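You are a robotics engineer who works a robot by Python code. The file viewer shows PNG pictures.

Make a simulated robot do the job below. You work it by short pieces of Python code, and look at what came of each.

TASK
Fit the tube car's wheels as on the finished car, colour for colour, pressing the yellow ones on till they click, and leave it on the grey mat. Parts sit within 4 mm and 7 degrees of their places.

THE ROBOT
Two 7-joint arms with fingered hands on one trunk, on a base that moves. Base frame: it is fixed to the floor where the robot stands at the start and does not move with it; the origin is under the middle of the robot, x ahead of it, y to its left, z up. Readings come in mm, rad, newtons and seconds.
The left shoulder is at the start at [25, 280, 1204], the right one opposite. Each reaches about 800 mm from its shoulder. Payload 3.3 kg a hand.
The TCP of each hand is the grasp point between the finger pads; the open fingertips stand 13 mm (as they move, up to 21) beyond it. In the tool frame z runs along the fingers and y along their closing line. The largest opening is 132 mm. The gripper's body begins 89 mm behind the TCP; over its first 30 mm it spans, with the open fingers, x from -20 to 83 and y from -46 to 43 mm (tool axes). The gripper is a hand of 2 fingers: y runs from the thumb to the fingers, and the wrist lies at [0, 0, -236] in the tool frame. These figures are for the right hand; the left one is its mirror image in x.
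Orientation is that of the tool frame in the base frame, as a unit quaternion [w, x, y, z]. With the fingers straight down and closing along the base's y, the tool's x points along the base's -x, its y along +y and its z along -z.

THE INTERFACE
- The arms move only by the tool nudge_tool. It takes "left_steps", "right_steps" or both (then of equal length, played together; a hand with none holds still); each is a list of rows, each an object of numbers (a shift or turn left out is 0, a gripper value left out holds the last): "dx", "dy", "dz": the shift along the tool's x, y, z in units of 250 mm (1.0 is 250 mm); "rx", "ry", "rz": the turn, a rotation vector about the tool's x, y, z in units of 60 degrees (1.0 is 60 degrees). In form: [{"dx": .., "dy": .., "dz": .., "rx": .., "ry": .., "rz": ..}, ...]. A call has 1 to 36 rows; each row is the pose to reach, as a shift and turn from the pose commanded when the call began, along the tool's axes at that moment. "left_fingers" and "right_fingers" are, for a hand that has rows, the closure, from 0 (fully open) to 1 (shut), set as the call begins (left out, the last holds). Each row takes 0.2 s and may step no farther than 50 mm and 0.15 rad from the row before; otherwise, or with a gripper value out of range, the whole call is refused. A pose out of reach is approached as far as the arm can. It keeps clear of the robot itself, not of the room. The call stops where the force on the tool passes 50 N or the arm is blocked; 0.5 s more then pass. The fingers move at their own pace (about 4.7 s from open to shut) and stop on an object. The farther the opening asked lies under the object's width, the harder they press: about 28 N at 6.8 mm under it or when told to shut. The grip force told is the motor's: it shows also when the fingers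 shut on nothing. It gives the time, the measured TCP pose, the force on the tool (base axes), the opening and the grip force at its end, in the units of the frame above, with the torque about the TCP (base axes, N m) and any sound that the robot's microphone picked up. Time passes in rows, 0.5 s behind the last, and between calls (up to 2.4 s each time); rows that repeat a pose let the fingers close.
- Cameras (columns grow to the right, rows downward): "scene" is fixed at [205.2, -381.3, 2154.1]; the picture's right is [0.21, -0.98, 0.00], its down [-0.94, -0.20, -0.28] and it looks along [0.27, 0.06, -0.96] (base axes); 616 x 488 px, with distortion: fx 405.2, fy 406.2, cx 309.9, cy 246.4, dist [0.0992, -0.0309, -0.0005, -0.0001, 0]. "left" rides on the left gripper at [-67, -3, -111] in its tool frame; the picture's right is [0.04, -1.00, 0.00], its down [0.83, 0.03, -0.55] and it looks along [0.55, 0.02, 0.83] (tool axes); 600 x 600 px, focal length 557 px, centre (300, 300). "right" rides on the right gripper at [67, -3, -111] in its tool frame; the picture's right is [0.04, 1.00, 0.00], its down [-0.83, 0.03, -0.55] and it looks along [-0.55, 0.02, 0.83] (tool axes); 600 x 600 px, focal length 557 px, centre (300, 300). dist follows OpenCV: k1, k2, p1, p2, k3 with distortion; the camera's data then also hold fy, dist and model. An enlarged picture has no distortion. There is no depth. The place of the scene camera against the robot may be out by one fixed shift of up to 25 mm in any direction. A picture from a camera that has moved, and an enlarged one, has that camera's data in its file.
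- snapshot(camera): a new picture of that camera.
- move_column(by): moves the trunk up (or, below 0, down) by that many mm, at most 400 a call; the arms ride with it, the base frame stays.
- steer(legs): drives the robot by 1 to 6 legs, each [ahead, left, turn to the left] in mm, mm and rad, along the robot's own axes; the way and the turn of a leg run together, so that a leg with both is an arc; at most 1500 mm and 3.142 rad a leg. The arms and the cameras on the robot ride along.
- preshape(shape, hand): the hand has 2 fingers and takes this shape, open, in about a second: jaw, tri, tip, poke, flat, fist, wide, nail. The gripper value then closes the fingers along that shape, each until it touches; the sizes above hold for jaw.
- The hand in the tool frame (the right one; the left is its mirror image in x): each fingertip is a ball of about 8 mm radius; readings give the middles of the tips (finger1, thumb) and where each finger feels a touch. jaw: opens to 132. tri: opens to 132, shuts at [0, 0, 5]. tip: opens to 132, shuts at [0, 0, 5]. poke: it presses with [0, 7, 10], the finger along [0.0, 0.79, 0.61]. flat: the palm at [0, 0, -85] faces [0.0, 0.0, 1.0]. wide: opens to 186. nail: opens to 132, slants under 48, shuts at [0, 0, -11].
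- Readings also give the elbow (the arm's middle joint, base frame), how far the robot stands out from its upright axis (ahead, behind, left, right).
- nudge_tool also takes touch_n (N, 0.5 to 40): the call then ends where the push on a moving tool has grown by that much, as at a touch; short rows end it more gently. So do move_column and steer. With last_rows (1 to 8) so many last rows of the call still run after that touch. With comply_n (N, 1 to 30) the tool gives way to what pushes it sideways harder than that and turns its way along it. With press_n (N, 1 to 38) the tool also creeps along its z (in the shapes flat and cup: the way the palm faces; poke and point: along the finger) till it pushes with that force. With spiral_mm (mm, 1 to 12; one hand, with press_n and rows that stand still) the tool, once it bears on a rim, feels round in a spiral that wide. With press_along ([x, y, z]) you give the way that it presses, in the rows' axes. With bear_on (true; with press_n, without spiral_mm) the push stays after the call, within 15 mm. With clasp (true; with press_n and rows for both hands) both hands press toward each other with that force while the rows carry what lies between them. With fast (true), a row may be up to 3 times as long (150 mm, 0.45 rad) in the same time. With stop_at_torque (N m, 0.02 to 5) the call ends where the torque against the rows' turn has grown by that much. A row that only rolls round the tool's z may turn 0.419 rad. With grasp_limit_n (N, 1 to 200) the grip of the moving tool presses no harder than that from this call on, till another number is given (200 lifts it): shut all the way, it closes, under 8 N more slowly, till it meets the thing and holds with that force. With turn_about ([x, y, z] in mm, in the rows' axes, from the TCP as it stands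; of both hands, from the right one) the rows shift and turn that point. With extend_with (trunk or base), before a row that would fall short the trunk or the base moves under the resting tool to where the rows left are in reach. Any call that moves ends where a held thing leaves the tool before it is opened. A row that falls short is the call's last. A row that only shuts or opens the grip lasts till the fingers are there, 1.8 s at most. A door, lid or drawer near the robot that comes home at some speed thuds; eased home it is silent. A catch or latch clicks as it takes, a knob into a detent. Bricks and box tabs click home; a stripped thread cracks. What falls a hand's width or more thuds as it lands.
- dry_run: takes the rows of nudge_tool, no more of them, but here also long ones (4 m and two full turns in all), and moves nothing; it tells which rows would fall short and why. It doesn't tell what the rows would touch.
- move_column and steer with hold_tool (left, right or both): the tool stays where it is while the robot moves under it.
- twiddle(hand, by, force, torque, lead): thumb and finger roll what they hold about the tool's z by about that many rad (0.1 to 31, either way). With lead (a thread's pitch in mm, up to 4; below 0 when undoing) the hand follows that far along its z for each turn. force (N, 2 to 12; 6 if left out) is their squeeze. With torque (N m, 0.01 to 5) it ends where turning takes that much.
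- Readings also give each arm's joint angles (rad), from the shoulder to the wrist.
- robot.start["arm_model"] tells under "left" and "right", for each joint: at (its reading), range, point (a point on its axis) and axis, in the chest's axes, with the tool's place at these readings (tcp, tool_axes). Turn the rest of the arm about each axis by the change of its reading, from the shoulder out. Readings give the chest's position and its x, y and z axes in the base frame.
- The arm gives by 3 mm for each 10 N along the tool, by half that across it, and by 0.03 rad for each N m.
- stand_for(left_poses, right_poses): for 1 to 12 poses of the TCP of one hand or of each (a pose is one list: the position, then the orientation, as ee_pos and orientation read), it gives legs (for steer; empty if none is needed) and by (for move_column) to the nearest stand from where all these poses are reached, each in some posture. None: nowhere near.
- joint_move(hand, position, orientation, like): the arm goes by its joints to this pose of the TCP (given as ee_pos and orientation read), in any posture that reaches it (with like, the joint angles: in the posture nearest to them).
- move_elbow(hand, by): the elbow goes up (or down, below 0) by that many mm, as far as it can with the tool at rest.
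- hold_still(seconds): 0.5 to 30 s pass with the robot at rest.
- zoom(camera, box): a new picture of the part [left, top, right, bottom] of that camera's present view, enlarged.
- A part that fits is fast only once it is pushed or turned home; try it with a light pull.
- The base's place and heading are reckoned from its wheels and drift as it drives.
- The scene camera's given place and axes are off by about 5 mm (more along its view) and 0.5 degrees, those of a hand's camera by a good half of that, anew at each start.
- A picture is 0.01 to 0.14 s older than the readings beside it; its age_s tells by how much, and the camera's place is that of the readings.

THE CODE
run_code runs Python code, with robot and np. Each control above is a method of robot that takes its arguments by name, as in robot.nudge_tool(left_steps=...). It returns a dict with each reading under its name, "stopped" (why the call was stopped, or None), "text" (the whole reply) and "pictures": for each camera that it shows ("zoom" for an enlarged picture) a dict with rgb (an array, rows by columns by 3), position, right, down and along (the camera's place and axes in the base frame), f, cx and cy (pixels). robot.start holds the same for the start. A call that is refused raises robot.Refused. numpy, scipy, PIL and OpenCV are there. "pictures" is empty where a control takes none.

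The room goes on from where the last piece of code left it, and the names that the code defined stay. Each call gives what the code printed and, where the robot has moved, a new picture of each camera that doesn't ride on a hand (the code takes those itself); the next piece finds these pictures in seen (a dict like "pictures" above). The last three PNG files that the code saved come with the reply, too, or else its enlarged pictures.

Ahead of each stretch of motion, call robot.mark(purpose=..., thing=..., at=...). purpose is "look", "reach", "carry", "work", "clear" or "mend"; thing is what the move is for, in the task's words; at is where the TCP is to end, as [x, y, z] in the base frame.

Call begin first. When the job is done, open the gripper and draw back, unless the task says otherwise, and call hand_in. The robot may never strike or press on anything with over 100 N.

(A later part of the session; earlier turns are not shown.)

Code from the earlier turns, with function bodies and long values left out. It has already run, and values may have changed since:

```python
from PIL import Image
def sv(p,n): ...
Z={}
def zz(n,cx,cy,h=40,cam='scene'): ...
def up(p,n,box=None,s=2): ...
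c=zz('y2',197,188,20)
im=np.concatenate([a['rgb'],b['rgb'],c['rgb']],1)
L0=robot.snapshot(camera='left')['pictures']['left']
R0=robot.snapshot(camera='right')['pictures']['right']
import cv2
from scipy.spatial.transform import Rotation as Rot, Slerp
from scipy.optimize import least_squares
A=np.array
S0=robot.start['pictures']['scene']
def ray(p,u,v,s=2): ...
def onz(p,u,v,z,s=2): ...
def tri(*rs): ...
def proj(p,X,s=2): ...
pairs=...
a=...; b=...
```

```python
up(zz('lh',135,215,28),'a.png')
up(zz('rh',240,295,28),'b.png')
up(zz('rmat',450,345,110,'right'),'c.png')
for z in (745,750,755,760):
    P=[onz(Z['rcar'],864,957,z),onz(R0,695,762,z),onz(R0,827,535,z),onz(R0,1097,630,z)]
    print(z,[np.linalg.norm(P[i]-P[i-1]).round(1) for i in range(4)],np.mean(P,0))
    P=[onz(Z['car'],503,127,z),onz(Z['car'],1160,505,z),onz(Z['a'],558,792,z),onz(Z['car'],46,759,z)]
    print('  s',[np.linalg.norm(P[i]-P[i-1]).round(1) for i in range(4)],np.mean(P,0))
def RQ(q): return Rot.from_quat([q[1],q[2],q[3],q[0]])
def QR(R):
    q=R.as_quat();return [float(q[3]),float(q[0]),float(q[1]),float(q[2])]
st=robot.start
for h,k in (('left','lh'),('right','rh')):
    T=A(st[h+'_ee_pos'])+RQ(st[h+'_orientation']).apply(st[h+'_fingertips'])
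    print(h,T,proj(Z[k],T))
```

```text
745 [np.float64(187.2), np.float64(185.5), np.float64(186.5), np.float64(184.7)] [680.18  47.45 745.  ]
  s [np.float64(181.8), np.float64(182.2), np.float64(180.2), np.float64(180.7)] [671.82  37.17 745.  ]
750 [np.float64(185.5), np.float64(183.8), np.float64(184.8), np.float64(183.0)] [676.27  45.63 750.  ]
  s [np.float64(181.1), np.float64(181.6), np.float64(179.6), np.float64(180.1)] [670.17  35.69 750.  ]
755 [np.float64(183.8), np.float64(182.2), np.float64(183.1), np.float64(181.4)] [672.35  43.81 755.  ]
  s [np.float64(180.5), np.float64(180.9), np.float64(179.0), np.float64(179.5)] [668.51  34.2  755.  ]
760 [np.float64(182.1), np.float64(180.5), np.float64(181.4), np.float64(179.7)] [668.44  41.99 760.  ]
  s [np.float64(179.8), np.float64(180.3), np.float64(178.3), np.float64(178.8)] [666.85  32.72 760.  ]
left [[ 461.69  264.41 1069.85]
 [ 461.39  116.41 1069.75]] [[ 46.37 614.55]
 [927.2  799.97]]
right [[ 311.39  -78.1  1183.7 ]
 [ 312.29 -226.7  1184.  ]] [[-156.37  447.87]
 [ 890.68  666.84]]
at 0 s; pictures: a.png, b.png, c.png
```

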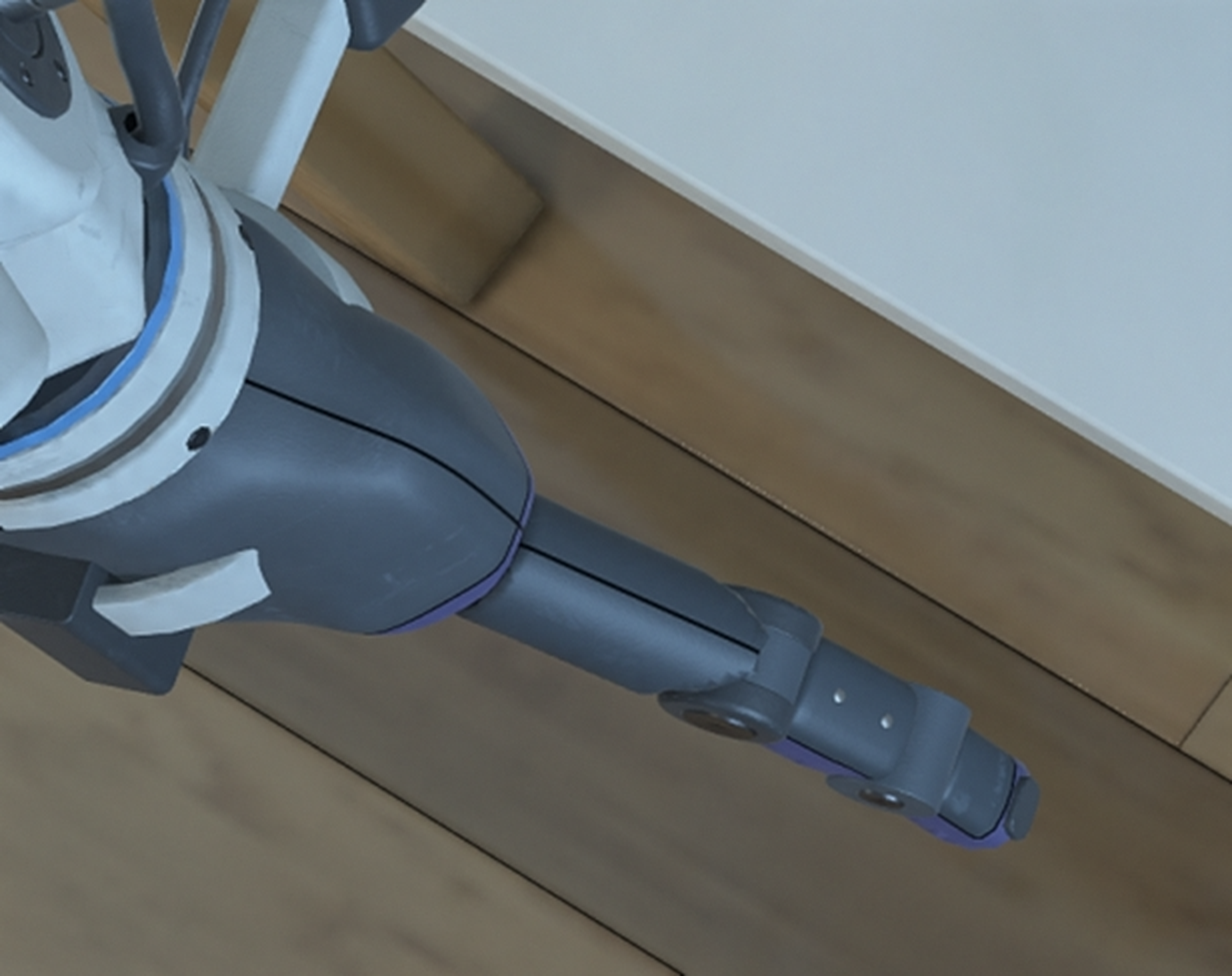

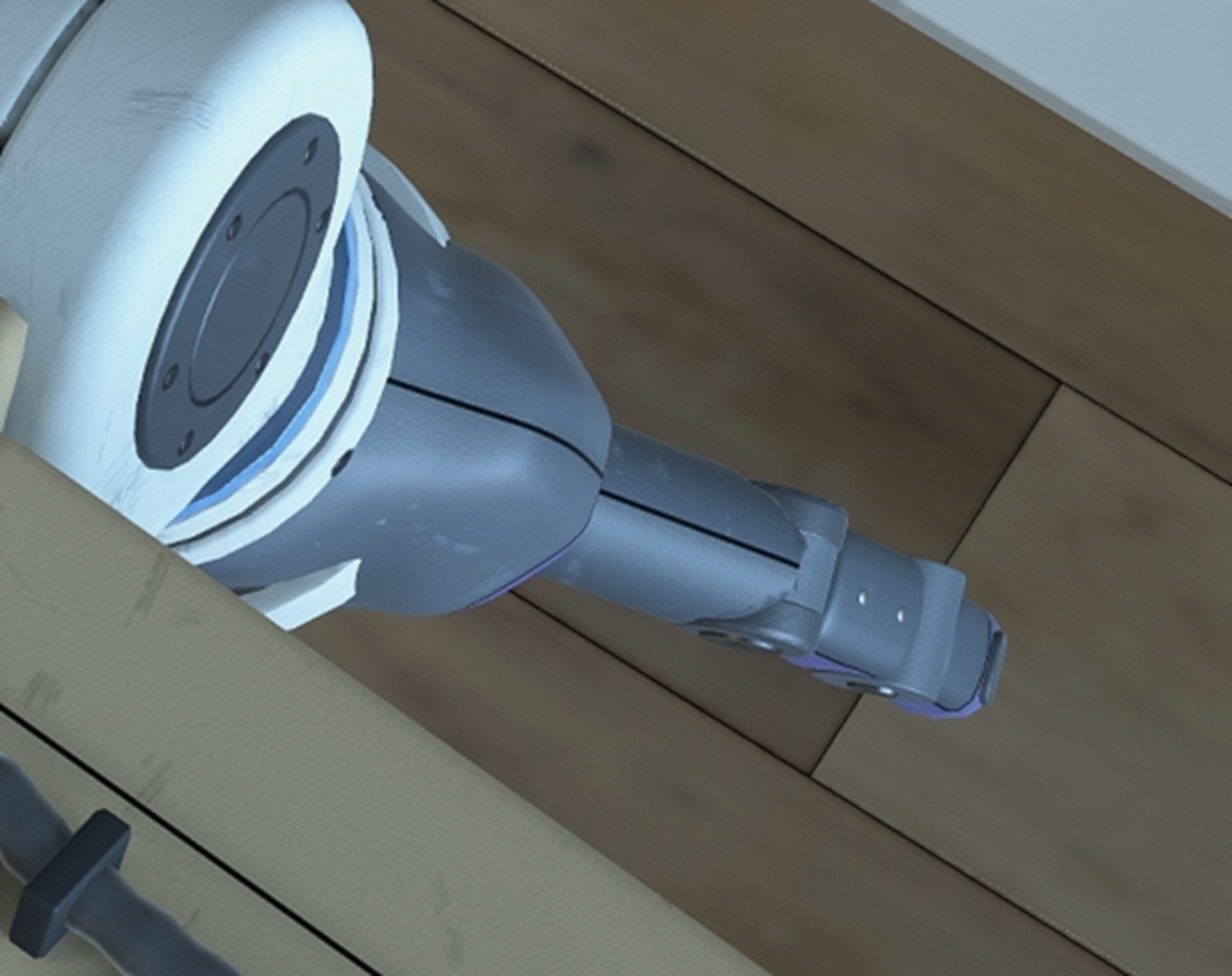

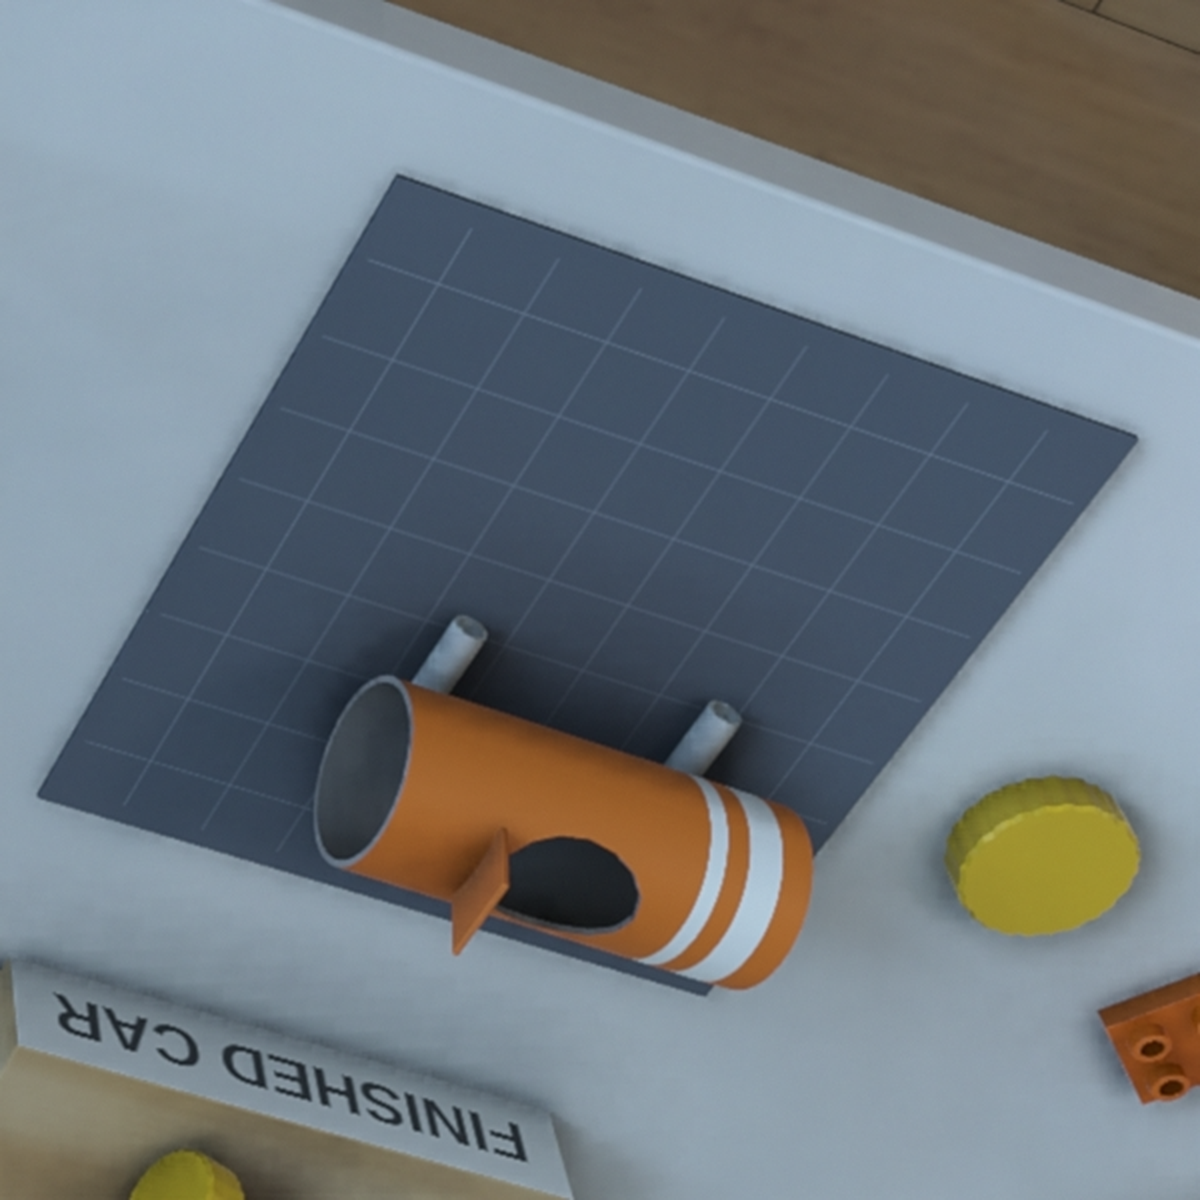

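```python
from scipy.ndimage import map_coordinates, gaussian_filter
def camT(p):
    R=np.stack([p['right'],p['down'],p['along']],1).astype(float)
    R=Rot.from_matrix(R).as_matrix()
    T=np.eye(4);T[:3,:3]=R;T[:3,3]=p['position'];return T
def withT(p,T):
    q=dict(p);q['right'],q['down'],q['along'],q['position']=T[:3,0],T[:3,1],T[:3,2],T[:3,3];return q
def mkT(R,t):
    T=np.eye(4);T[:3,:3]=R.as_matrix() if isinstance(R,Rot) else R;T[:3,3]=t;return T
def v2T(v): return mkT(Rot.from_rotvec(v[3:6]),v[:3])
def T2v(T): return np.r_[T[:3,3],Rot.from_matrix(T[:3,:3]).as_rotvec()]
inv=np.linalg.inv; nrm=np.linalg.norm
def ap(T,X): return A(X,float)@T[:3,:3].T+T[:3,3]
def gridobs(p,TM,wmm=3.0):
    # TM: mat->base as seen by this camera; returns 3D (mat) points, line dirs, measured px
    rgb=np.asarray(p['rgb']).astype(float);g=gaussian_filter(rgb.mean(2),0.7)
    H,W=g.shape;obs=[]
    for ax in (0,1):
        for c in np.arange(-70,71,20):
            for t in np.arange(-76,77,4.0):
                if abs((t+70+10)%20-10)<3: continue
                X=np.zeros(3);X[ax]=c;X[1-ax]=t;D=np.zeros(3);D[1-ax]=1;N=np.zeros(3);N[ax]=1
                if (ap(TM,X)-p['position'])@p['along']<30: continue
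                u=proj(p,ap(TM,X),1);d=proj(p,ap(TM,X+D),1)-u;n=A([-d[1],d[0]])/nrm(d)
                sc=abs((proj(p,ap(TM,X+N),1)-u)@n);w=max(wmm*sc,4)
                if not(w+3<u[0]<W-w-3 and w+3<u[1]<H-w-3):continue
                s=np.arange(-w,w,0.25)
                P=u[None,None]+s[:,None,None]*n+np.linspace(-1.5,1.5,7)[None,:,None]*d-0.5
                pr=map_coordinates(g,[P[...,1],P[...,0]],order=1).mean(1)
                bg=np.median(pr);i=pr.argmax()
                col=rgb[int(u[1]),int(u[0])]
                if not(col[2]>col[0] and col[2]<1.9*col[0] and col[1]>col[0]):continue
                if pr[i]-bg<2.5 or pr[i]>1.6*bg or bg-pr.min()>0.6*(pr[i]-bg) or i<6 or i>len(s)-7:continue
                wt=np.clip(pr-bg-0.5*(pr[i]-bg),0,None)*(abs(s-s[i])<max(2.5,0.8*sc))
                obs.append((X,D,u+n*(wt@s)/wt.sum()))
    return [A([o[i] for o in obs]) for i in range(3)]
def gridres(p,TM,ob):
    X,D,U=ob;u=proj(p,ap(TM,X),1);d=proj(p,ap(TM,X+D),1)-u;d/=nrm(d,axis=1)[:,None]
    e=U-u;return e[:,1]*d[:,0]-e[:,0]*d[:,1]
def fitmat(p,TM,ws=(5,3,2)):
    for w in ws:
        ob=gridobs(p,TM,w)
        f=lambda v:np.r_[gridres(p,TM@v2T(v),ob),v[:3]*0.01,v[3:]*1]
        r=least_squares(f,np.zeros(6),loss='cauchy',f_scale=0.5,x_scale=[1,1,1,.01,.01,.01]);TM=TM@v2T(r.x)
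    return TM,len(ob[0]),float(np.median(abs(gridres(p,TM,ob))))
TM0=mkT(Rot.from_euler('z',-0.318),[667,41,762])
def cornerfit(p,TM,C,U):
    r=least_squares(lambda v:np.r_[(proj(p,ap(TM@v2T(v),C))-U).ravel(),v[3:]*300,v[2]*0.3],np.zeros(6));return TM@v2T(r.x)
T=cornerfit(Z['rmat'],TM0,[[-90,-90,0],[-90,90,0],[90,90,0],[90,-90,0]],A([[398,177],[1138,438],[706,996],[37,795]]))
TMr,n,e=fitmat(Z['rmat'],T);print(T2v(TMr)*[1,1,1,57.3,57.3,57.3],n,e)
zz('smat',226,213,34)
T=cornerfit(Z['car'],TM0,[[-90,90,0],[90,90,0],[90,-90,0]],A([[46,759],[503,127],[1160,505]]))
TMs,n,e=fitmat(Z['smat'],T);print(T2v(TMs)*[1,1,1,57.3,57.3,57.3],n,e)
def inM(p,TM): return withT(p,inv(TM)@camT(p))
for k,(a,b) in pairs.items(): print(k,*tri(ray(inM(a[0],TMs),*a[1:]),ray(inM(b[0],TMr),*b[1:])))
```

```text
[664.6   40.02 765.32  -0.22  -0.13 -18.94] 244 0.07361736626350177
[666.45  32.42 760.71  -0.3    0.17 -19.05] 246 0.08424293662513821
mat far left [90.21 90.45 -0.66] [0.3, 0.3]
mat far right [ 89.53 -89.6   -0.45] [0.4, 0.4]
mat near left [-89.67  90.37  -1.65] [0.1, 0.1]
mat near right [-88.23 -87.88  -3.94] [0.2, 0.2]
straw f [ 6.93 44.46  3.17] [0.1, 0.1]
straw r [  5.9  -21.82   3.48] [0.0, 0.0]
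fin1 [ 44.1  -18.7   68.33] [0.2, 0.2]
fin2 [ 23.   -18.28  67.8 ] [0.0, 0.0]
b1 tip [ -66.25 -215.72   75.39] [0.0, 0.0]
b1 base [ -66.25 -215.66    7.83] [0.0, 0.0]
plinth [140.06 -74.66  27.88] [0.1, 0.1]
plinth2 [139.75  73.83  28.15] [0.1, 0.1]
plinthb [140.63 -74.    -1.71] [0.1, 0.1]
fy small [162.85 -26.73  43.28] [0.1, 0.1]
fy big [224.52 -49.32  49.84] [0.0, 0.0]
y2 [ 19.42 139.36   4.16] [0.1, 0.1]
at 0 s; pictures: 019_zoom.png
```

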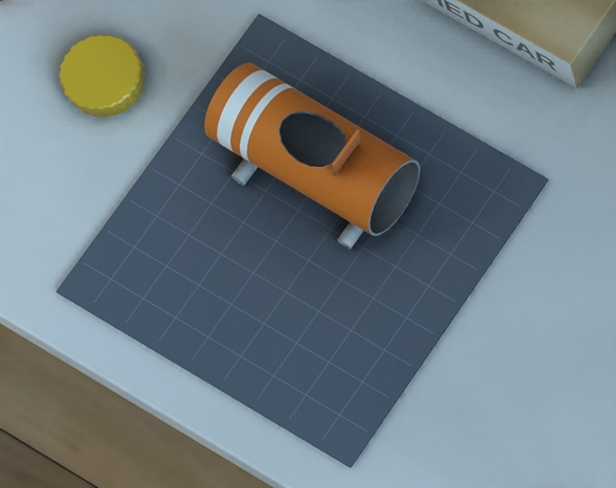

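```python
def rayline_dist(o,d,P,a):
    n=np.cross(d,a);n/=nrm(n);return abs((P-o)@n)
def rayrim(o,d,C,a):
    X=o+d*((C-o)@a)/(d@a);return nrm(X-C)
def circ(C,a,r,n=72):
    a=A(a,float)/nrm(a);b=np.cross(a,[0.3,0.5,0.81]);b/=nrm(b);c=np.cross(a,b);t=np.linspace(0,2*np.pi,n+1)
    return A(C,float)+r*(np.cos(t)[:,None]*b+np.sin(t)[:,None]*c)
def sil(p,P0,P1,r):
    P0=A(P0,float);P1=A(P1,float);a=(P1-P0)/nrm(P1-P0);v=p['position']-P0;v=v-a*(v@a);D=nrm(v);v/=D;w=np.cross(a,v)
    c=r/D;s=np.sqrt(max(1-c*c,0))
    return [A([P0+r*(c*v+k*s*w),P1+r*(c*v+k*s*w)]) for k in(1,-1)]
def cyl(p,P0,P1,r):
    a=A(P1,float)-A(P0,float);return [circ(P0,a,r),circ(P1,a,r)]+sil(p,P0,P1,r)
def draw(p,curves,n=None,s=2,col=(0,255,0)):
    im=cv2.resize(np.asarray(p['rgb']).astype('uint8'),None,fx=s,fy=s,interpolation=cv2.INTER_CUBIC);o=im.copy()
    for c in curves:
        cv2.polylines(o,[((proj(p,c,s)-0.5)*16).astype(np.int32)],False,col,1,cv2.LINE_AA,4)
    im=cv2.addWeighted(im,0.35,o,0.65,0)
    if n: Image.fromarray(im).save(n)
    return im
def pdist(p,curve,u):
    q=proj(p,curve);a=q[:-1];b=q[1:];t=np.clip(((u-a)*(b-a)).sum(1)/((b-a)**2).sum(1),0,1)
    return nrm(a+t[:,None]*(b-a)-u,axis=1).min()
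pr=inM(Z['rcar'],TMr);ps=inM(Z['car'],TMs)
# car frame: x heading, y left, z top, origin tube centre
def carparts(v):
    x,y,z,yaw,R,L,rs,sf,sr,hl,hz=v
    T=mkT(Rot.from_euler('z',yaw),[x,y,z])
    return [(ap(T,[-L/2,0,0]),ap(T,[L/2,0,0]),R),(ap(T,[sf,hl,-hz]),ap(T,[sf,-hl,-hz]),rs),(ap(T,[sr,hl,-hz]),ap(T,[sr,-hl,-hz]),rs)]
pts=[(pr,0,0,[(222,315),(281,410),(255,560),(190,668),(133,699),(83,590),(105,470),(160,365)]),
(pr,0,1,[(1080,700),(1050,595),(1040,850),(940,944)]),
(pr,0,2,[(350,352),(550,415),(780,492),(200,717),(350,765),(600,843),(720,881)]),
(pr,1,2,[(790,485),(860,385),(862,512),(925,428)]),(pr,1,0,[(886,364),(938,402),(915,373)]),
(pr,2,2,[(283,322),(350,220),(355,345),(415,260)]),(pr,2,0,[(376,194),(429,232),(405,203)]),
(ps,0,0,[(852,459),(870,490),(840,572),(768,632),(752,600),(785,510)]),
(ps,0,1,[(381,380),(412,290),(478,238)]),
(ps,0,2,[(600,305),(800,428),(520,488),(700,596)]),
(ps,1,0,[(443,497),(468,517)]),(ps,2,0,[(682,642),(708,662)])]
def f(v):
    P=carparts(v);r=[]
    for p,i,k,U in pts:
        c=cyl(p,*P[i])
        for u in U: r.append(pdist(p,c[k],A(u)) if k<2 else min(pdist(p,c[2],A(u)),pdist(p,c[3],A(u))))
    r.append(5*(v[2]-v[10]-v[6]))
    return r
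r=least_squares(f,[33,11,31,np.pi/2,23,100,4.5,33,-33,27,26.5]);print(r.x,np.abs(r.fun).mean());carv=r.x
draw(pr,sum([cyl(pr,*c) for c in carparts(carv)],[]),'a.png');draw(ps,sum([cyl(ps,*c) for c in carparts(carv)],[]),'b.png')
pb=inM(Z['rb1'],TMr)
c=A([-66.25,-215.7,0])
draw(pb,cyl(pb,c+[0,0,-2],c+[0,0,9],15)+cyl(pb,c+[0,0,9],c+[0,0,73],2.5)+[circ(c+[0,0,75.4],[0,0,1],1.5)],'c.png');
```

```text
[ 33.99  10.61  29.58   1.56  21.75  99.86   4.09  33.04 -33.08  28.05  25.43] 1.208160916718506
at 0 s; pictures: a.png, b.png, c.png
```

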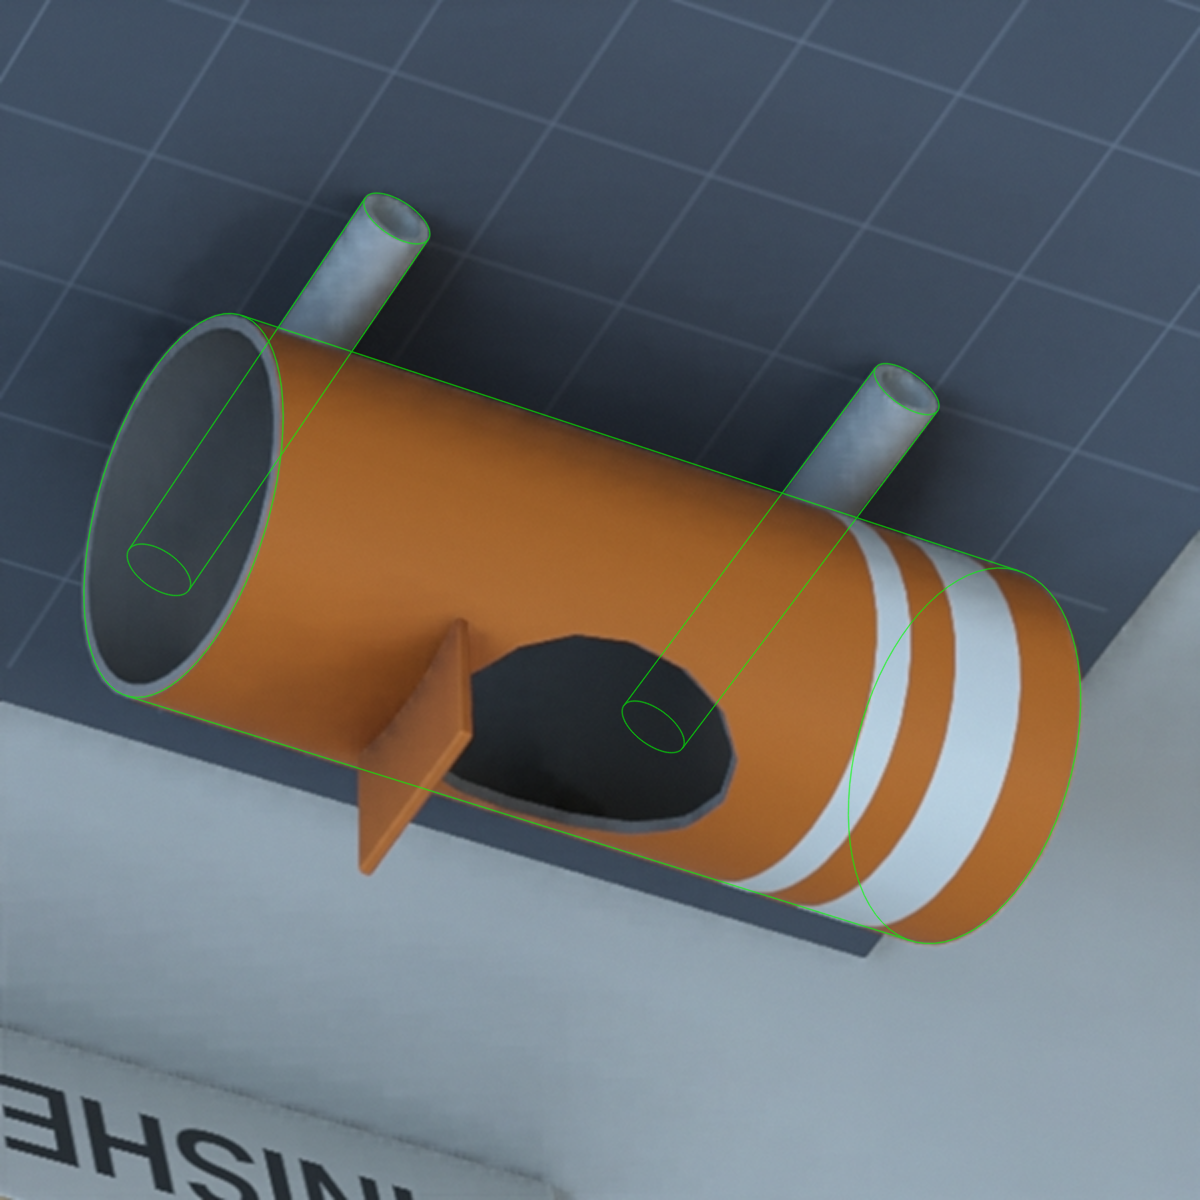

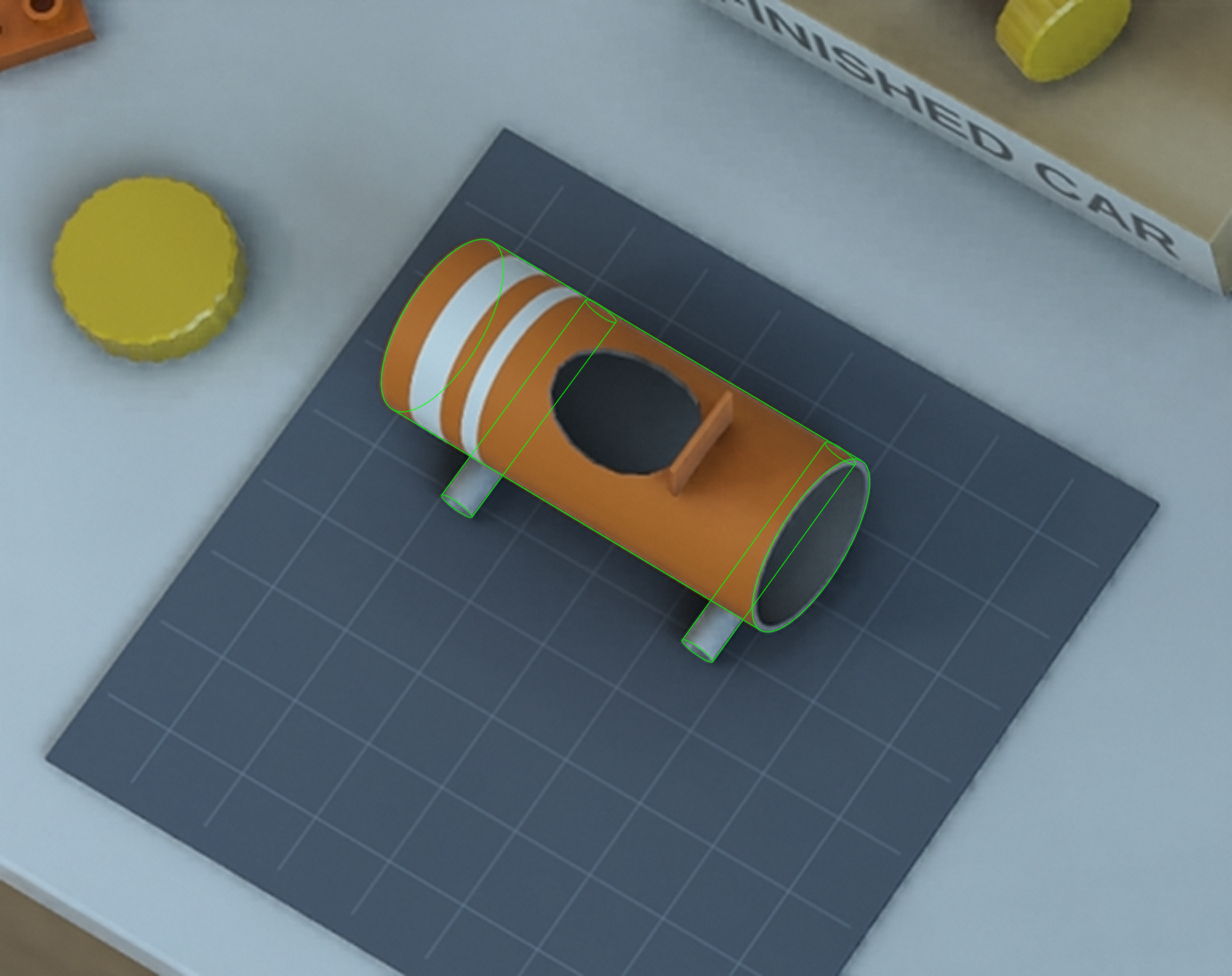

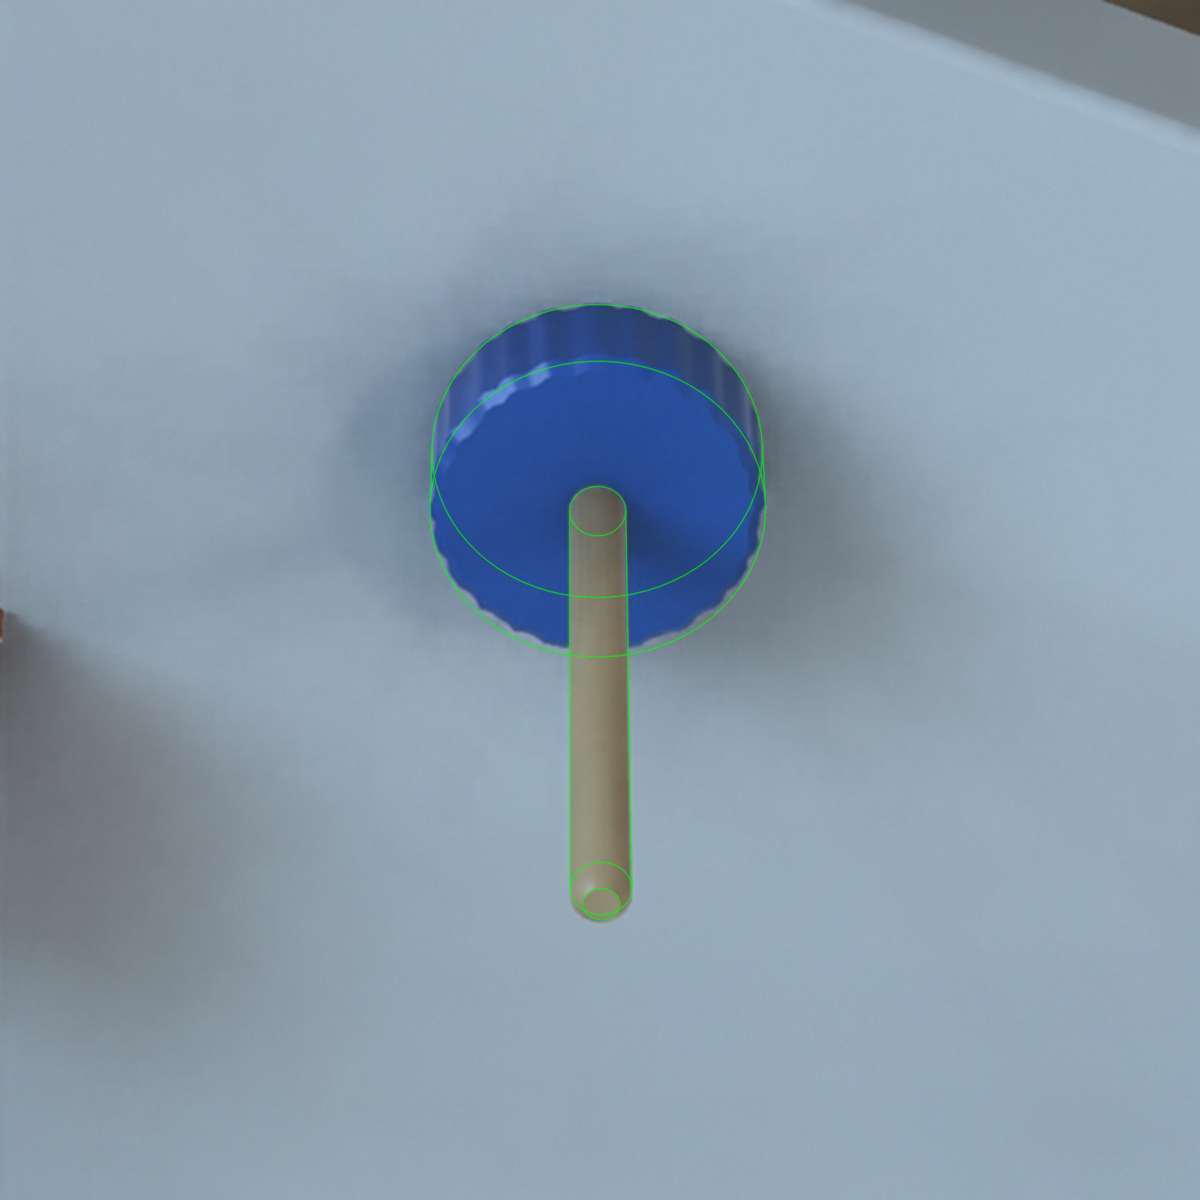

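```python
TM=mkT(Rot.from_euler('z',-19,degrees=True),[666,41,763])
def SM(k): return inM(Z[k],TMs)
print('b2',onz(SM('b2'),308,243,8.5,1),onz(SM('b2'),385,212,75.4,1),onz(SM('b2'),232,243,8.5,1))
print('y1',onz(SM('y1'),908-616,245,8.5,1),'y2',onz(SM('y2'),1536-1232,253,8.5,1),onz(inM(Z['rmat'],TMr),1047,870,8.5))
s0=inM(S0,TMs);r0=inM(R0,TMr)
print('edge',[onz(s0,u,v,-2,1) for u,v in((15,123),(563,453),(300,296))])
print('card top left',tri(ray(s0,317,158,1),ray(r0,325,1228)),'bottom left',tri(ray(SM('a'),499,333,1),ray(r0,463,688)),'bottom right',onz(SM('c'),413,191,-2,1))
for z in(150,180,200,220):print(z,onz(SM('a'),574,96,z,1),onz(SM('c'),519,34,z,1))
print('leafcard',onz(SM('b'),255,128,-2,1),onz(s0,141,57,190,1),'board',onz(SM('b'),84,212,-2,1),onz(SM('b'),157,124,-2,1),'bolt',onz(SM('b'),74,192,10,1))
print('leg',onz(SM('lh'),472,303,-763),onz(SM('lh'),545,205,-763))
print('bricks near b2',[onz(SM('c'),u,v,17,1) for u,v in((450,297),(527,358),(458,201),(558,227))])
print('brick near y2',[onz(SM('y2'),u-1232,v,-2,1) for u,v in((1302,152),(1499,88))])
print('rack',onz(SM('b'),398,193,-2,1),onz(SM('b'),297,138,-2,1))
print('robot',ap(inv(TM),[2.8,-3.6,0]))
print('base front',onz(L0,850,185,150),onz(L0,850,230,280),onz(L0,560,300,280),onz(L0,1100,270,280))
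AM=robot.start['arm_model']
def chestT(s): return mkT(Rot.from_matrix(A(s['chest axes']).T),s['chest position'])
def FK(h,q,TC,allp=False):
    m=AM[h];T=np.eye(4);P=[]
    for i in range(7):
        p=A(m['point'][i]);a=A(m['axis'][i]);P.append(ap(TC@T,p))
        R=cv2.Rodrigues(a/nrm(a)*(q[i]-m['at'][i]))[0];T=T@mkT(R,p-R@p)
    E=TC@T@TOOL0[h]
    return (E,A(P)) if allp else E
TOOL0={h:mkT(Rot.from_matrix(A(AM[h]['tool_axes']).T),AM[h]['tcp']) for h in AM}
for h in AM:
    E,P=FK(h,st[h+'_joint angles'],chestT(st),True);print(E,P,nrm(np.diff(P,axis=0),axis=1))
```

```text
b2 [  64.73 -835.85    8.5 ] [  64.6  -835.71   75.4 ] [  53.94 -817.96    8.5 ]
y1 [-34.89 474.44   8.5 ] y2 [ 18.29 137.31   8.5 ] [ 17.98 136.58   8.5 ]
edge [array([-112.18,  866.15,   -2.  ]), array([ -112.89, -1310.28,    -2.  ]), array([-123.38, -394.37,   -2.  ])]
card top left (array([ 242.35, -241.3 ,  245.7 ]), [0.8, 0.8]) bottom left (array([  84.63, -245.78,    1.21]), [0.4, 0.4]) bottom right [  91.59 -667.86   -2.  ]
150 [ 287.52 -213.03  150.  ] [ 293.18 -675.92  150.  ]
180 [ 273.21 -221.17  180.  ] [ 278.74 -672.86  180.  ]
200 [ 263.67 -226.59  200.  ] [ 269.1  -670.82  200.  ]
220 [ 254.13 -232.02  220.  ] [ 259.47 -668.77  220.  ]
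leafcard [ 96.41 433.33  -2.  ] [280.32 490.99 190.  ] board [-80.65 528.76  -2.  ] [ 44.76 528.99  -2.  ] bolt [-69.49 544.06  10.  ]
leg [ -81.14  795.98 -763.  ] [ -41.75  797.03 -763.  ]
bricks near b2 [array([ -12.1 , -770.96,   17.  ]), array([ -29.85, -888.78,   17.  ]), array([ 104.9, -723.2,   17. ]), array([ 141.57, -850.74,   17.  ])]
brick near y2 [array([ 11.18, 223.94,  -2.  ]), array([ 60.02, 184.69,  -2.  ])]
rack [112.73 251.42  -2.  ] [110.27 386.16  -2.  ]
robot [-612.55 -258.09 -763.  ]
base front [277.71 -23.89 150.  ] [274.54  -0.11 280.  ] [227.46 234.99 280.  ] [ 233.73 -206.19  280.  ]
[[  -1.      0.      0.    458.49]
 [   0.      1.     -0.    189.16]
 [  -0.     -0.     -1.   1078.59]
 [   0.      0.      0.      1.  ]] [[  25.22  213.5  1205.28]
 [  25.22  279.6  1205.28]
 [  95.59  290.6  1255.85]
 [ 270.42  292.18 1364.37]
 [ 420.54  159.87 1367.56]
 [ 457.7   189.16 1314.89]
 [ 457.88  189.16 1259.87]] [ 66.1   87.35 205.78 200.13  70.81  55.02]
[[  -1.      0.      0.    307.61]
 [   0.      1.      0.   -153.39]
 [  -0.      0.     -1.   1192.14]
 [   0.      0.      0.      1.  ]] [[  25.22 -214.8  1205.28]
 [  25.22 -280.9  1205.28]
 [  66.52 -302.34 1279.24]
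 [ 173.51 -326.15 1453.45]
 [ 247.92 -140.92 1466.26]
 [ 306.56 -153.56 1428.54]
 [ 306.8  -153.54 1373.52]] [ 66.1   87.38 205.82 200.03  70.86  55.02]
at 0 s; pictures: none, as the robot has not moved
```

```python
D2R=np.pi/180
def Rxz(x,z):
    z=A(z,float)/nrm(z);x=A(x,float);x=x-z*(x@z);x/=nrm(x);return np.stack([x,np.cross(z,x),z],1)
def down(az,tilt=0):
    # tool x azimuth az (deg, mat frame); tilt>0 leans the fingertips toward -x tool
    x=A([np.cos(az*D2R),np.sin(az*D2R),0]);return Rxz(x,A([0,0,-1])*np.cos(tilt*D2R)-x*np.sin(tilt*D2R))
def chestM(x,y,hd=0,dz=0):
    B=mkT(Rot.from_euler('z',hd*D2R),[x,y,-763+dz]);B0=mkT(np.eye(3),[2.8,-3.6,0]);return B@inv(B0)@chestT(st)
def IK(h,T,TC,q0,w=0.3):
    rg=A(AM[h]['range']);mid=rg.mean(1);hw=(rg[:,1]-rg[:,0])/2
    def f(q):
        E=FK(h,q,TC);return np.r_[E[:3,3]-T[:3,3],200*cv2.Rodrigues(E[:3,:3]@T[:3,:3].T)[0].ravel(),w*(q-q0),w*((q-mid)/hw)**4]
    r=least_squares(f,np.clip(q0,rg[:,0]+1e-3,rg[:,1]-1e-3),bounds=(rg[:,0],rg[:,1]),max_nfev=60)
    return r.x,nrm(r.fun[:6])
def interp(T0,T1,s):
    R=Rot.from_matrix(T0[:3,:3]);d=(R.inv()*Rot.from_matrix(T1[:3,:3])).as_rotvec()
    return mkT(R*Rot.from_rotvec(d*s),T0[:3,3]*(1-s)+T1[:3,3]*s)
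def chain(h,q,TC,L,n=5):
    for name,T in L:
        T0=FK(h,q,TC);em=0
        for s in np.linspace(0,1,n+1)[1:]:
            q,e=IK(h,interp(T0,T,s),TC,q);em=max(e,em)
        print('  ',name,q,'err %.1f max %.1f'%(e,em),'elbow',FK(h,q,TC,True)[1][3].round())
    return q
qR=A(st['right_joint angles']);qL=A(st['left_joint angles'])
Tcar0=mkT(Rot.from_euler('z',carv[3]),carv[:3])
def carside(a,mid,z=39.5):
    h=A([np.cos(a*D2R),-np.sin(a*D2R),0]);l=A([0,0,1.]);t=np.cross(h,l)
    return mkT(np.stack([h,l,t],1),A([mid[0],mid[1],z])+25.5*t)
def grip(sx,tl=30,dz=2):
    R=Rxz([sx,0,0],[0,-np.sin(tl*D2R),-np.cos(tl*D2R)]);return mkT(R,-dz*R[:,2])
for tl in(0,20):
    print('b2 tilt',tl);q1=chain('right',qR,chestM(-420,-560),[('b2',mkT(down(180,tl),[65,-836,12]))])
TC=chestM(-420,-20)
for a in (0,30,50):
    print('a',a)
    chain('right',q1,TC,[('place',mkT(down(180,0),[-50,-50,14])),('b1',mkT(down(180,0),[-66,-216,12])),('car',Tcar0@grip(-1)),('side',carside(a,[-40,-50])@grip(-1))])
    chain('right',q1,TC,[('car+',Tcar0@grip(1)),('side+',carside(a,[-40,-50])@grip(1))])
for az in(0,-90,-135):
    print('left',az)
    chain('left',qL,TC,[('y1',mkT(down(az),[-35,474,12])),('press',mkT(down(az),[-15,-60,85])),('y2',mkT(down(az),[18,137,12])),('press2',mkT(down(az),[-65,-35,85]))])
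```

```text
b2 tilt 0
   b2 [ 1.49  0.28 -2.06  0.87 -1.1   0.24  0.67] err 0.0 max 0.0 elbow [-114. -894.  398.]
b2 tilt 20
   b2 [ 1.47  0.59 -1.99  1.5  -0.85 -0.34  0.87] err 0.0 max 0.0 elbow [-144. -977.  399.]
a 0
   place [ 1.27 -0.13 -1.57  1.04 -1.44 -0.3   1.16] err 0.0 max 0.0 elbow [-128. -230.  351.]
   b1 [ 1.25  0.45 -1.57  1.64 -1.44 -0.32  1.17] err 0.0 max 0.0 elbow [-139. -398.  350.]
   car [ 1.2  -0.27 -1.59  0.99 -1.19 -0.85 -0.45] err 0.0 max 0.0 elbow [-146. -192.  337.]
   side [ 0.61  0.44 -0.68  1.26 -1.18  0.11  0.24] err 0.0 max 0.0 elbow [-229. -405.  229.]
   car+ [ 0.88 -0.2  -1.11  1.09 -0.98 -1.32  2.08] err 0.0 max 0.0 elbow [-177. -214.  268.]
   side+ [ 0.8  -0.39  1.66  0.82 -1.47 -2.01  2.11] err 22.3 max 22.3 elbow [-202. -213.  242.]
a 30
   place [ 1.27 -0.13 -1.57  1.04 -1.44 -0.3   1.16] err 0.0 max 0.0 elbow [-128. -230.  351.]
   b1 [ 1.25  0.45 -1.57  1.64 -1.44 -0.32  1.17] err 0.0 max 0.0 elbow [-139. -398.  350.]
   car [ 1.2  -0.27 -1.59  0.99 -1.19 -0.85 -0.45] err 0.0 max 0.0 elbow [-146. -192.  337.]
   side [ 0.24  0.62 -0.8   1.87 -0.47 -0.31  0.59] err 0.0 max 0.0 elbow [-326. -449.  203.]
   car+ [ 0.88 -0.2  -1.11  1.09 -0.98 -1.32  2.08] err 0.0 max 0.0 elbow [-177. -214.  268.]
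   side+ [-0.   -0.36  0.5   1.72 -1.47 -0.8   3.  ] err 13.3 max 13.3 elbow [-380. -207.  165.]
a 50
   place [ 1.27 -0.13 -1.57  1.04 -1.44 -0.3   1.16] err 0.0 max 0.0 elbow [-128. -230.  351.]
   b1 [ 1.25  0.45 -1.57  1.64 -1.44 -0.32  1.17] err 0.0 max 0.0 elbow [-139. -398.  350.]
   car [ 1.2  -0.27 -1.59  0.99 -1.19 -0.85 -0.45] err 0.0 max 0.0 elbow [-146. -192.  337.]
   side [ 0.09  0.53 -1.    2.    0.16 -0.62  0.38] err 0.0 max 0.0 elbow [-366. -423.  180.]
   car+ [ 0.88 -0.2  -1.11  1.09 -0.98 -1.32  2.08] err 0.0 max 0.0 elbow [-177. -214.  268.]
   side+ [-0.36 -0.32  0.06  1.98 -0.74 -0.72  2.91] err 0.0 max 0.0 elbow [-474. -208.  174.]
left 0
   y1 [ 1.72  0.01 -2.57  2.51 -1.47 -0.63 -3.  ] err 267.8 max 267.8 elbow [-106.  251.  456.]
   press [ 1.76 -0.4  -2.19  2.26 -1.47 -0.88 -3.  ] err 208.6 max 208.6 elbow [-139.  128.  468.]
   y2 [ 1.65 -0.4  -2.57  2.28 -1.47 -0.91 -3.  ] err 194.3 max 194.3 elbow [-135.  135.  433.]
   press2 [ 1.77 -0.4  -2.15  2.37 -1.47 -0.81 -3.  ] err 178.3 max 178.3 elbow [-140.  128.  472.]
left -90
   y1 [ 1.51  0.96 -2.02  1.26 -1.05  0.1  -1.23] err 0.0 max 0.0 elbow [-213.  488.  413.]
   press [ 1.58 -0.4  -1.88  0.8  -1.28  0.2  -0.34] err 13.0 max 13.0 elbow [-140.  125.  430.]
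   y2 [ 1.41  0.14 -1.81  1.06 -1.25 -0.03 -0.63] err 0.0 max 0.0 elbow [-112.  275.  382.]
   press2 [ 1.5  -0.29 -1.67  1.08 -1.46 -0.04 -0.2 ] err 0.0 max 0.0 elbow [-128.  153.  414.]
left -135
   y1 [ 1.52  0.96 -2.05  1.27 -1.04  0.11 -2.01] err 0.0 max 0.0 elbow [-212.  487.  416.]
   press [ 1.58 -0.4  -1.88  0.8  -1.28  0.2  -1.12] err 13.0 max 13.0 elbow [-140.  125.  430.]
   y2 [ 1.41  0.14 -1.81  1.06 -1.25 -0.04 -1.41] err 0.0 max 0.0 elbow [-112.  276.  382.]
   press2 [ 1.5  -0.29 -1.67  1.08 -1.46 -0.04 -0.99] err 0.0 max 0.0 elbow [-128.  153.  414.]
at 0 s; pictures: none, as the robot has not moved
```

```python
cur=dict(robot.start)
def upd(r):
    for k,v in r.items(): cur[k]=v
    return r
def TB(h,s=None):
    s=s or cur;return mkT(RQ(s[h+'_orientation']),s[h+'_ee_pos'])
def TH(h,s=None): return inv(TM)@TB(h,s)
def mark(p,t,atM): robot.mark(purpose=p,thing=t,at=[round(float(x),1) for x in ap(TM,atM)])
def rep(r=None,hs=('left','right')):
    r=r or cur
    print('t',r['time'],'stopped',r.get('stopped'))
    for h in hs:
        T=TH(h,r);print(h,'M',T[:3,3],'x',T[:3,0].round(3).tolist(),'z',T[:3,2].round(3).tolist(),'F',r[h+'_contact_force'],'Tq',r[h+'_wrist_torque'],'w',r[h+'_grip_width'],'gf',r[h+'_grip_force'],'tips',r[h+'_fingertips'],'q',r[h+'_joint angles'])
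    ex=[k for k in r if k not in robot.start]
    if ex: print({k:r[k] for k in ex})
def driveM(x,y,hd):
    rx,ry,rh=cur['robot x, y, heading'];g=ap(TM,[x,y,0]);gh=np.arctan2(TM[1,0],TM[0,0])+hd*D2R
    th=gh-rh;d=Rot.from_euler('z',-rh-th/2).apply([g[0]-rx,g[1]-ry,0])/np.sinc(th/2/np.pi)
    return upd(robot.steer(legs=[[float(d[0]),float(d[1]),float(th)]]))
mark('reach','big blue wheel',[65,-836,12])
r=driveM(-400,-600,0);print(r['text']);rep(r);print(ap(inv(TM),cur['robot x, y, heading'][:2]+[0]))
```

```text
time: 2.9
left_ee_pos: [586.9, -359.8, 1073.0]
left_orientation: [-0.001, 0.166, 0.986, 0.001]
left_contact_force: [0.0, 0.5, -0.8]
left_wrist_torque: [0.01, -0.02, -0.03]
left_grip_width: 131.7
left_grip_force: 0.1
left_shape: jaw
left_fingertips: [[-0.1, 73.8, 4.8], [0.2, -74.2, 4.6]]
left_joint angles: [2.217, 0.126, -2.1, 1.152, -1.461, 0.733, -2.244]
left_elbow: [440.4, -202.2, 1360.8]
right_ee_pos: [333.9, -635.4, 1188.5]
right_orientation: [0.0, 0.164, 0.987, 0.001]
right_contact_force: [0.3, 0.4, 0.0]
right_wrist_torque: [-0.01, -0.02, -0.01]
right_grip_width: 132.1
right_grip_force: 0.1
right_shape: jaw
right_fingertips: [[0.4, 74.0, 4.8], [-0.5, -74.6, 4.5]]
right_joint angles: [2.653, 0.248, -1.871, 1.709, -1.461, 1.007, 1.354]
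right_elbow: [143.7, -753.0, 1452.3]
trunk travel left (down, up): [-486.0, 275.0]
robot x, y, heading: [85.9, -390.9, -0.328]
stands out: [554.0, 288.0, 367.0, 386.0]
chest position: [97.7, -394.1, 1203.0]
chest axes: [[0.9456, -0.3242, -0.0269], [0.3243, 0.946, 0.0003], [0.0253, -0.009, 0.9996]]
t 2.9 stopped None
left M [  55.7  -404.72  310.  ] x [-1.0, 0.002, 0.002] z [-0.002, 0.002, -1.0] F [0.0, 0.5, -0.8] Tq [0.01, -0.02, -0.03] w 131.7 gf 0.1 tips [[-0.1, 73.8, 4.8], [0.2, -74.2, 4.6]] q [2.217, 0.126, -2.1, 1.152, -1.461, 0.733, -2.244]
right M [ -93.79 -747.67  425.5 ] x [-1.0, -0.002, 0.0] z [-0.0, 0.002, -1.0] F [0.3, 0.4, 0.0] Tq [-0.01, -0.02, -0.01] w 132.1 gf 0.1 tips [[0.4, 74.0, 4.8], [-0.5, -74.6, 4.5]] q [2.653, 0.248, -1.871, 1.709, -1.461, 1.007, 1.354]
[-407.88 -597.23 -763.  ]
at 3 s; pictures: scene
```

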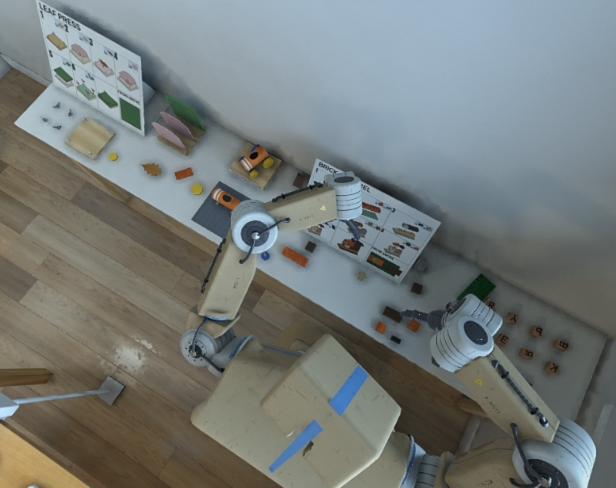

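```python
from scipy.ndimage import gaussian_filter1d
def look(h,X,half=None,mm=60,name=None):
    p=robot.snapshot(camera=h)['pictures'][h]
    if X is not None:
        u=proj(p,ap(TM,X),1);d=(ap(TM,X)-p['position'])@p['along']
        hf=half or float(np.clip(mm*p['f']/d,50,300))
        c=np.clip(u,hf,600-hf)
        p=robot.zoom(camera=h,box=[float(c[0]-hf),float(c[1]-hf),float(c[0]+hf),float(c[1]+hf)])['pictures']['zoom']
    p=dict(p);p['TB']=TB(h);p['hand']=h
    if name: Z[name]=p
    return p
def dense(T0,W,blend=25):
    Ts=[T0]+list(W);out=[T0]
    for a,b in zip(Ts[:-1],Ts[1:]):
        L=max(nrm(b[:3,3]-a[:3,3]),300*nrm(T2v(inv(a)@b)[3:]));n=max(int(L),2)
        out+=[interp(a,b,s) for s in np.linspace(0,1,n+1)[1:]]
    P=A([t[:3,3] for t in out]);Q=Rot.from_matrix(A([t[:3,:3] for t in out])).as_quat()
    for i in range(1,len(Q)):
        if Q[i]@Q[i-1]<0:Q[i]*=-1
    V=np.c_[P,Q]
    if len(W)>1 and blend:
        k=len(V)-1;V=gaussian_filter1d(np.pad(V,((k,k),(0,0)),'reflect',reflect_type='odd'),min(blend/2,k/5),axis=0)[k:-k]
    return V
def rowsM(T0,W,step=42,rstep=0.13,n=None,blend=25):
    V=dense(T0,W,blend);R=Rot.from_quat(V[:,3:])
    c=np.r_[0,np.cumsum(np.maximum(nrm(np.diff(V[:,:3],axis=0),axis=1)/step,(R[:-1].inv()*R[1:]).magnitude()/rstep)+1e-9)]
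    def prof(n): i=np.arange(n);return np.minimum(1,np.minimum(i+1,n-i)/2.5)
    if n is None:
        n=1
        while prof(n).sum()<c[-1]: n+=1
    s=np.cumsum(prof(n));s=s/s[-1]*c[-1]
    U=np.stack([np.interp(s,c,V[:,j]) for j in range(7)],1)
    return [mkT(Rot.from_quat(u[3:]),u[:3]) for u in U]
def torows(T0,Ts):
    o=[]
    for T in Ts:
        v=T2v(inv(T0)@T);o.append(dict(zip(('dx','dy','dz','rx','ry','rz'),[float(x) for x in np.r_[v[:3]/250,v[3:]/(np.pi/3)]])))
    return o
def clos(w): return float(np.clip(1-w/132,0,1))
def go(left=None,right=None,lw=None,rw=None,step=42,rstep=0.13,blend=25,dry=False,hold=0,nmin=1,quiet=False,**kw):
    W={h:w for h,w in(('left',left),('right',right)) if w is not None}
    n=max([len(rowsM(TH(h),w,step,rstep,None,blend)) for h,w in W.items()]+[nmin])
    a={h+'_steps':torows(TH(h),rowsM(TH(h),w,step,rstep,n,blend)) for h,w in W.items()}
    for k in a: a[k]+= [a[k][-1]]*hold
    if dry: print(n,robot.dry_run(**a)['text']);return
    if lw is not None:a['left_fingers']=clos(lw)
    if rw is not None:a['right_fingers']=clos(rw)
    r=upd(robot.nudge_tool(**a,**kw))
    if not quiet: print('rows',n);rep(r,tuple(W))
    return r
B2=A([64.7,-835.8,0])
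up(look('right',B2+[0,0,35],name='b2a'),'a.png')
W=[mkT(down(180),B2+[0,0,110])]
go(right=W,dry=True)
go(right=W,rw=62)
up(look('right',None,name='b2b'),'b.png')
```

```text
11 every row is in reach
right fingertips at the last pose, as now bent (base frame): [[478.0, -701.0, 869.0], [430.0, -840.0, 869.0]]
rows 11
t 6.1 stopped None
right M [  63.36 -835.49  111.4 ] x [-1.0, -0.002, 0.0] z [-0.0, 0.002, -1.0] F [0.1, -0.1, -1.3] Tq [-0.01, 0.03, 0.0] w 62.1 gf 0.0 tips [[-0.3, 38.5, 4.7], [0.2, -39.8, 3.6]] q [1.847, 0.318, -2.21, 1.347, -1.068, 0.351, 1.044]
{"right joints allow a turn about the tool's z of": [2.094, -4.189]}
at 6 s; pictures: scene, a.png, b.png
```

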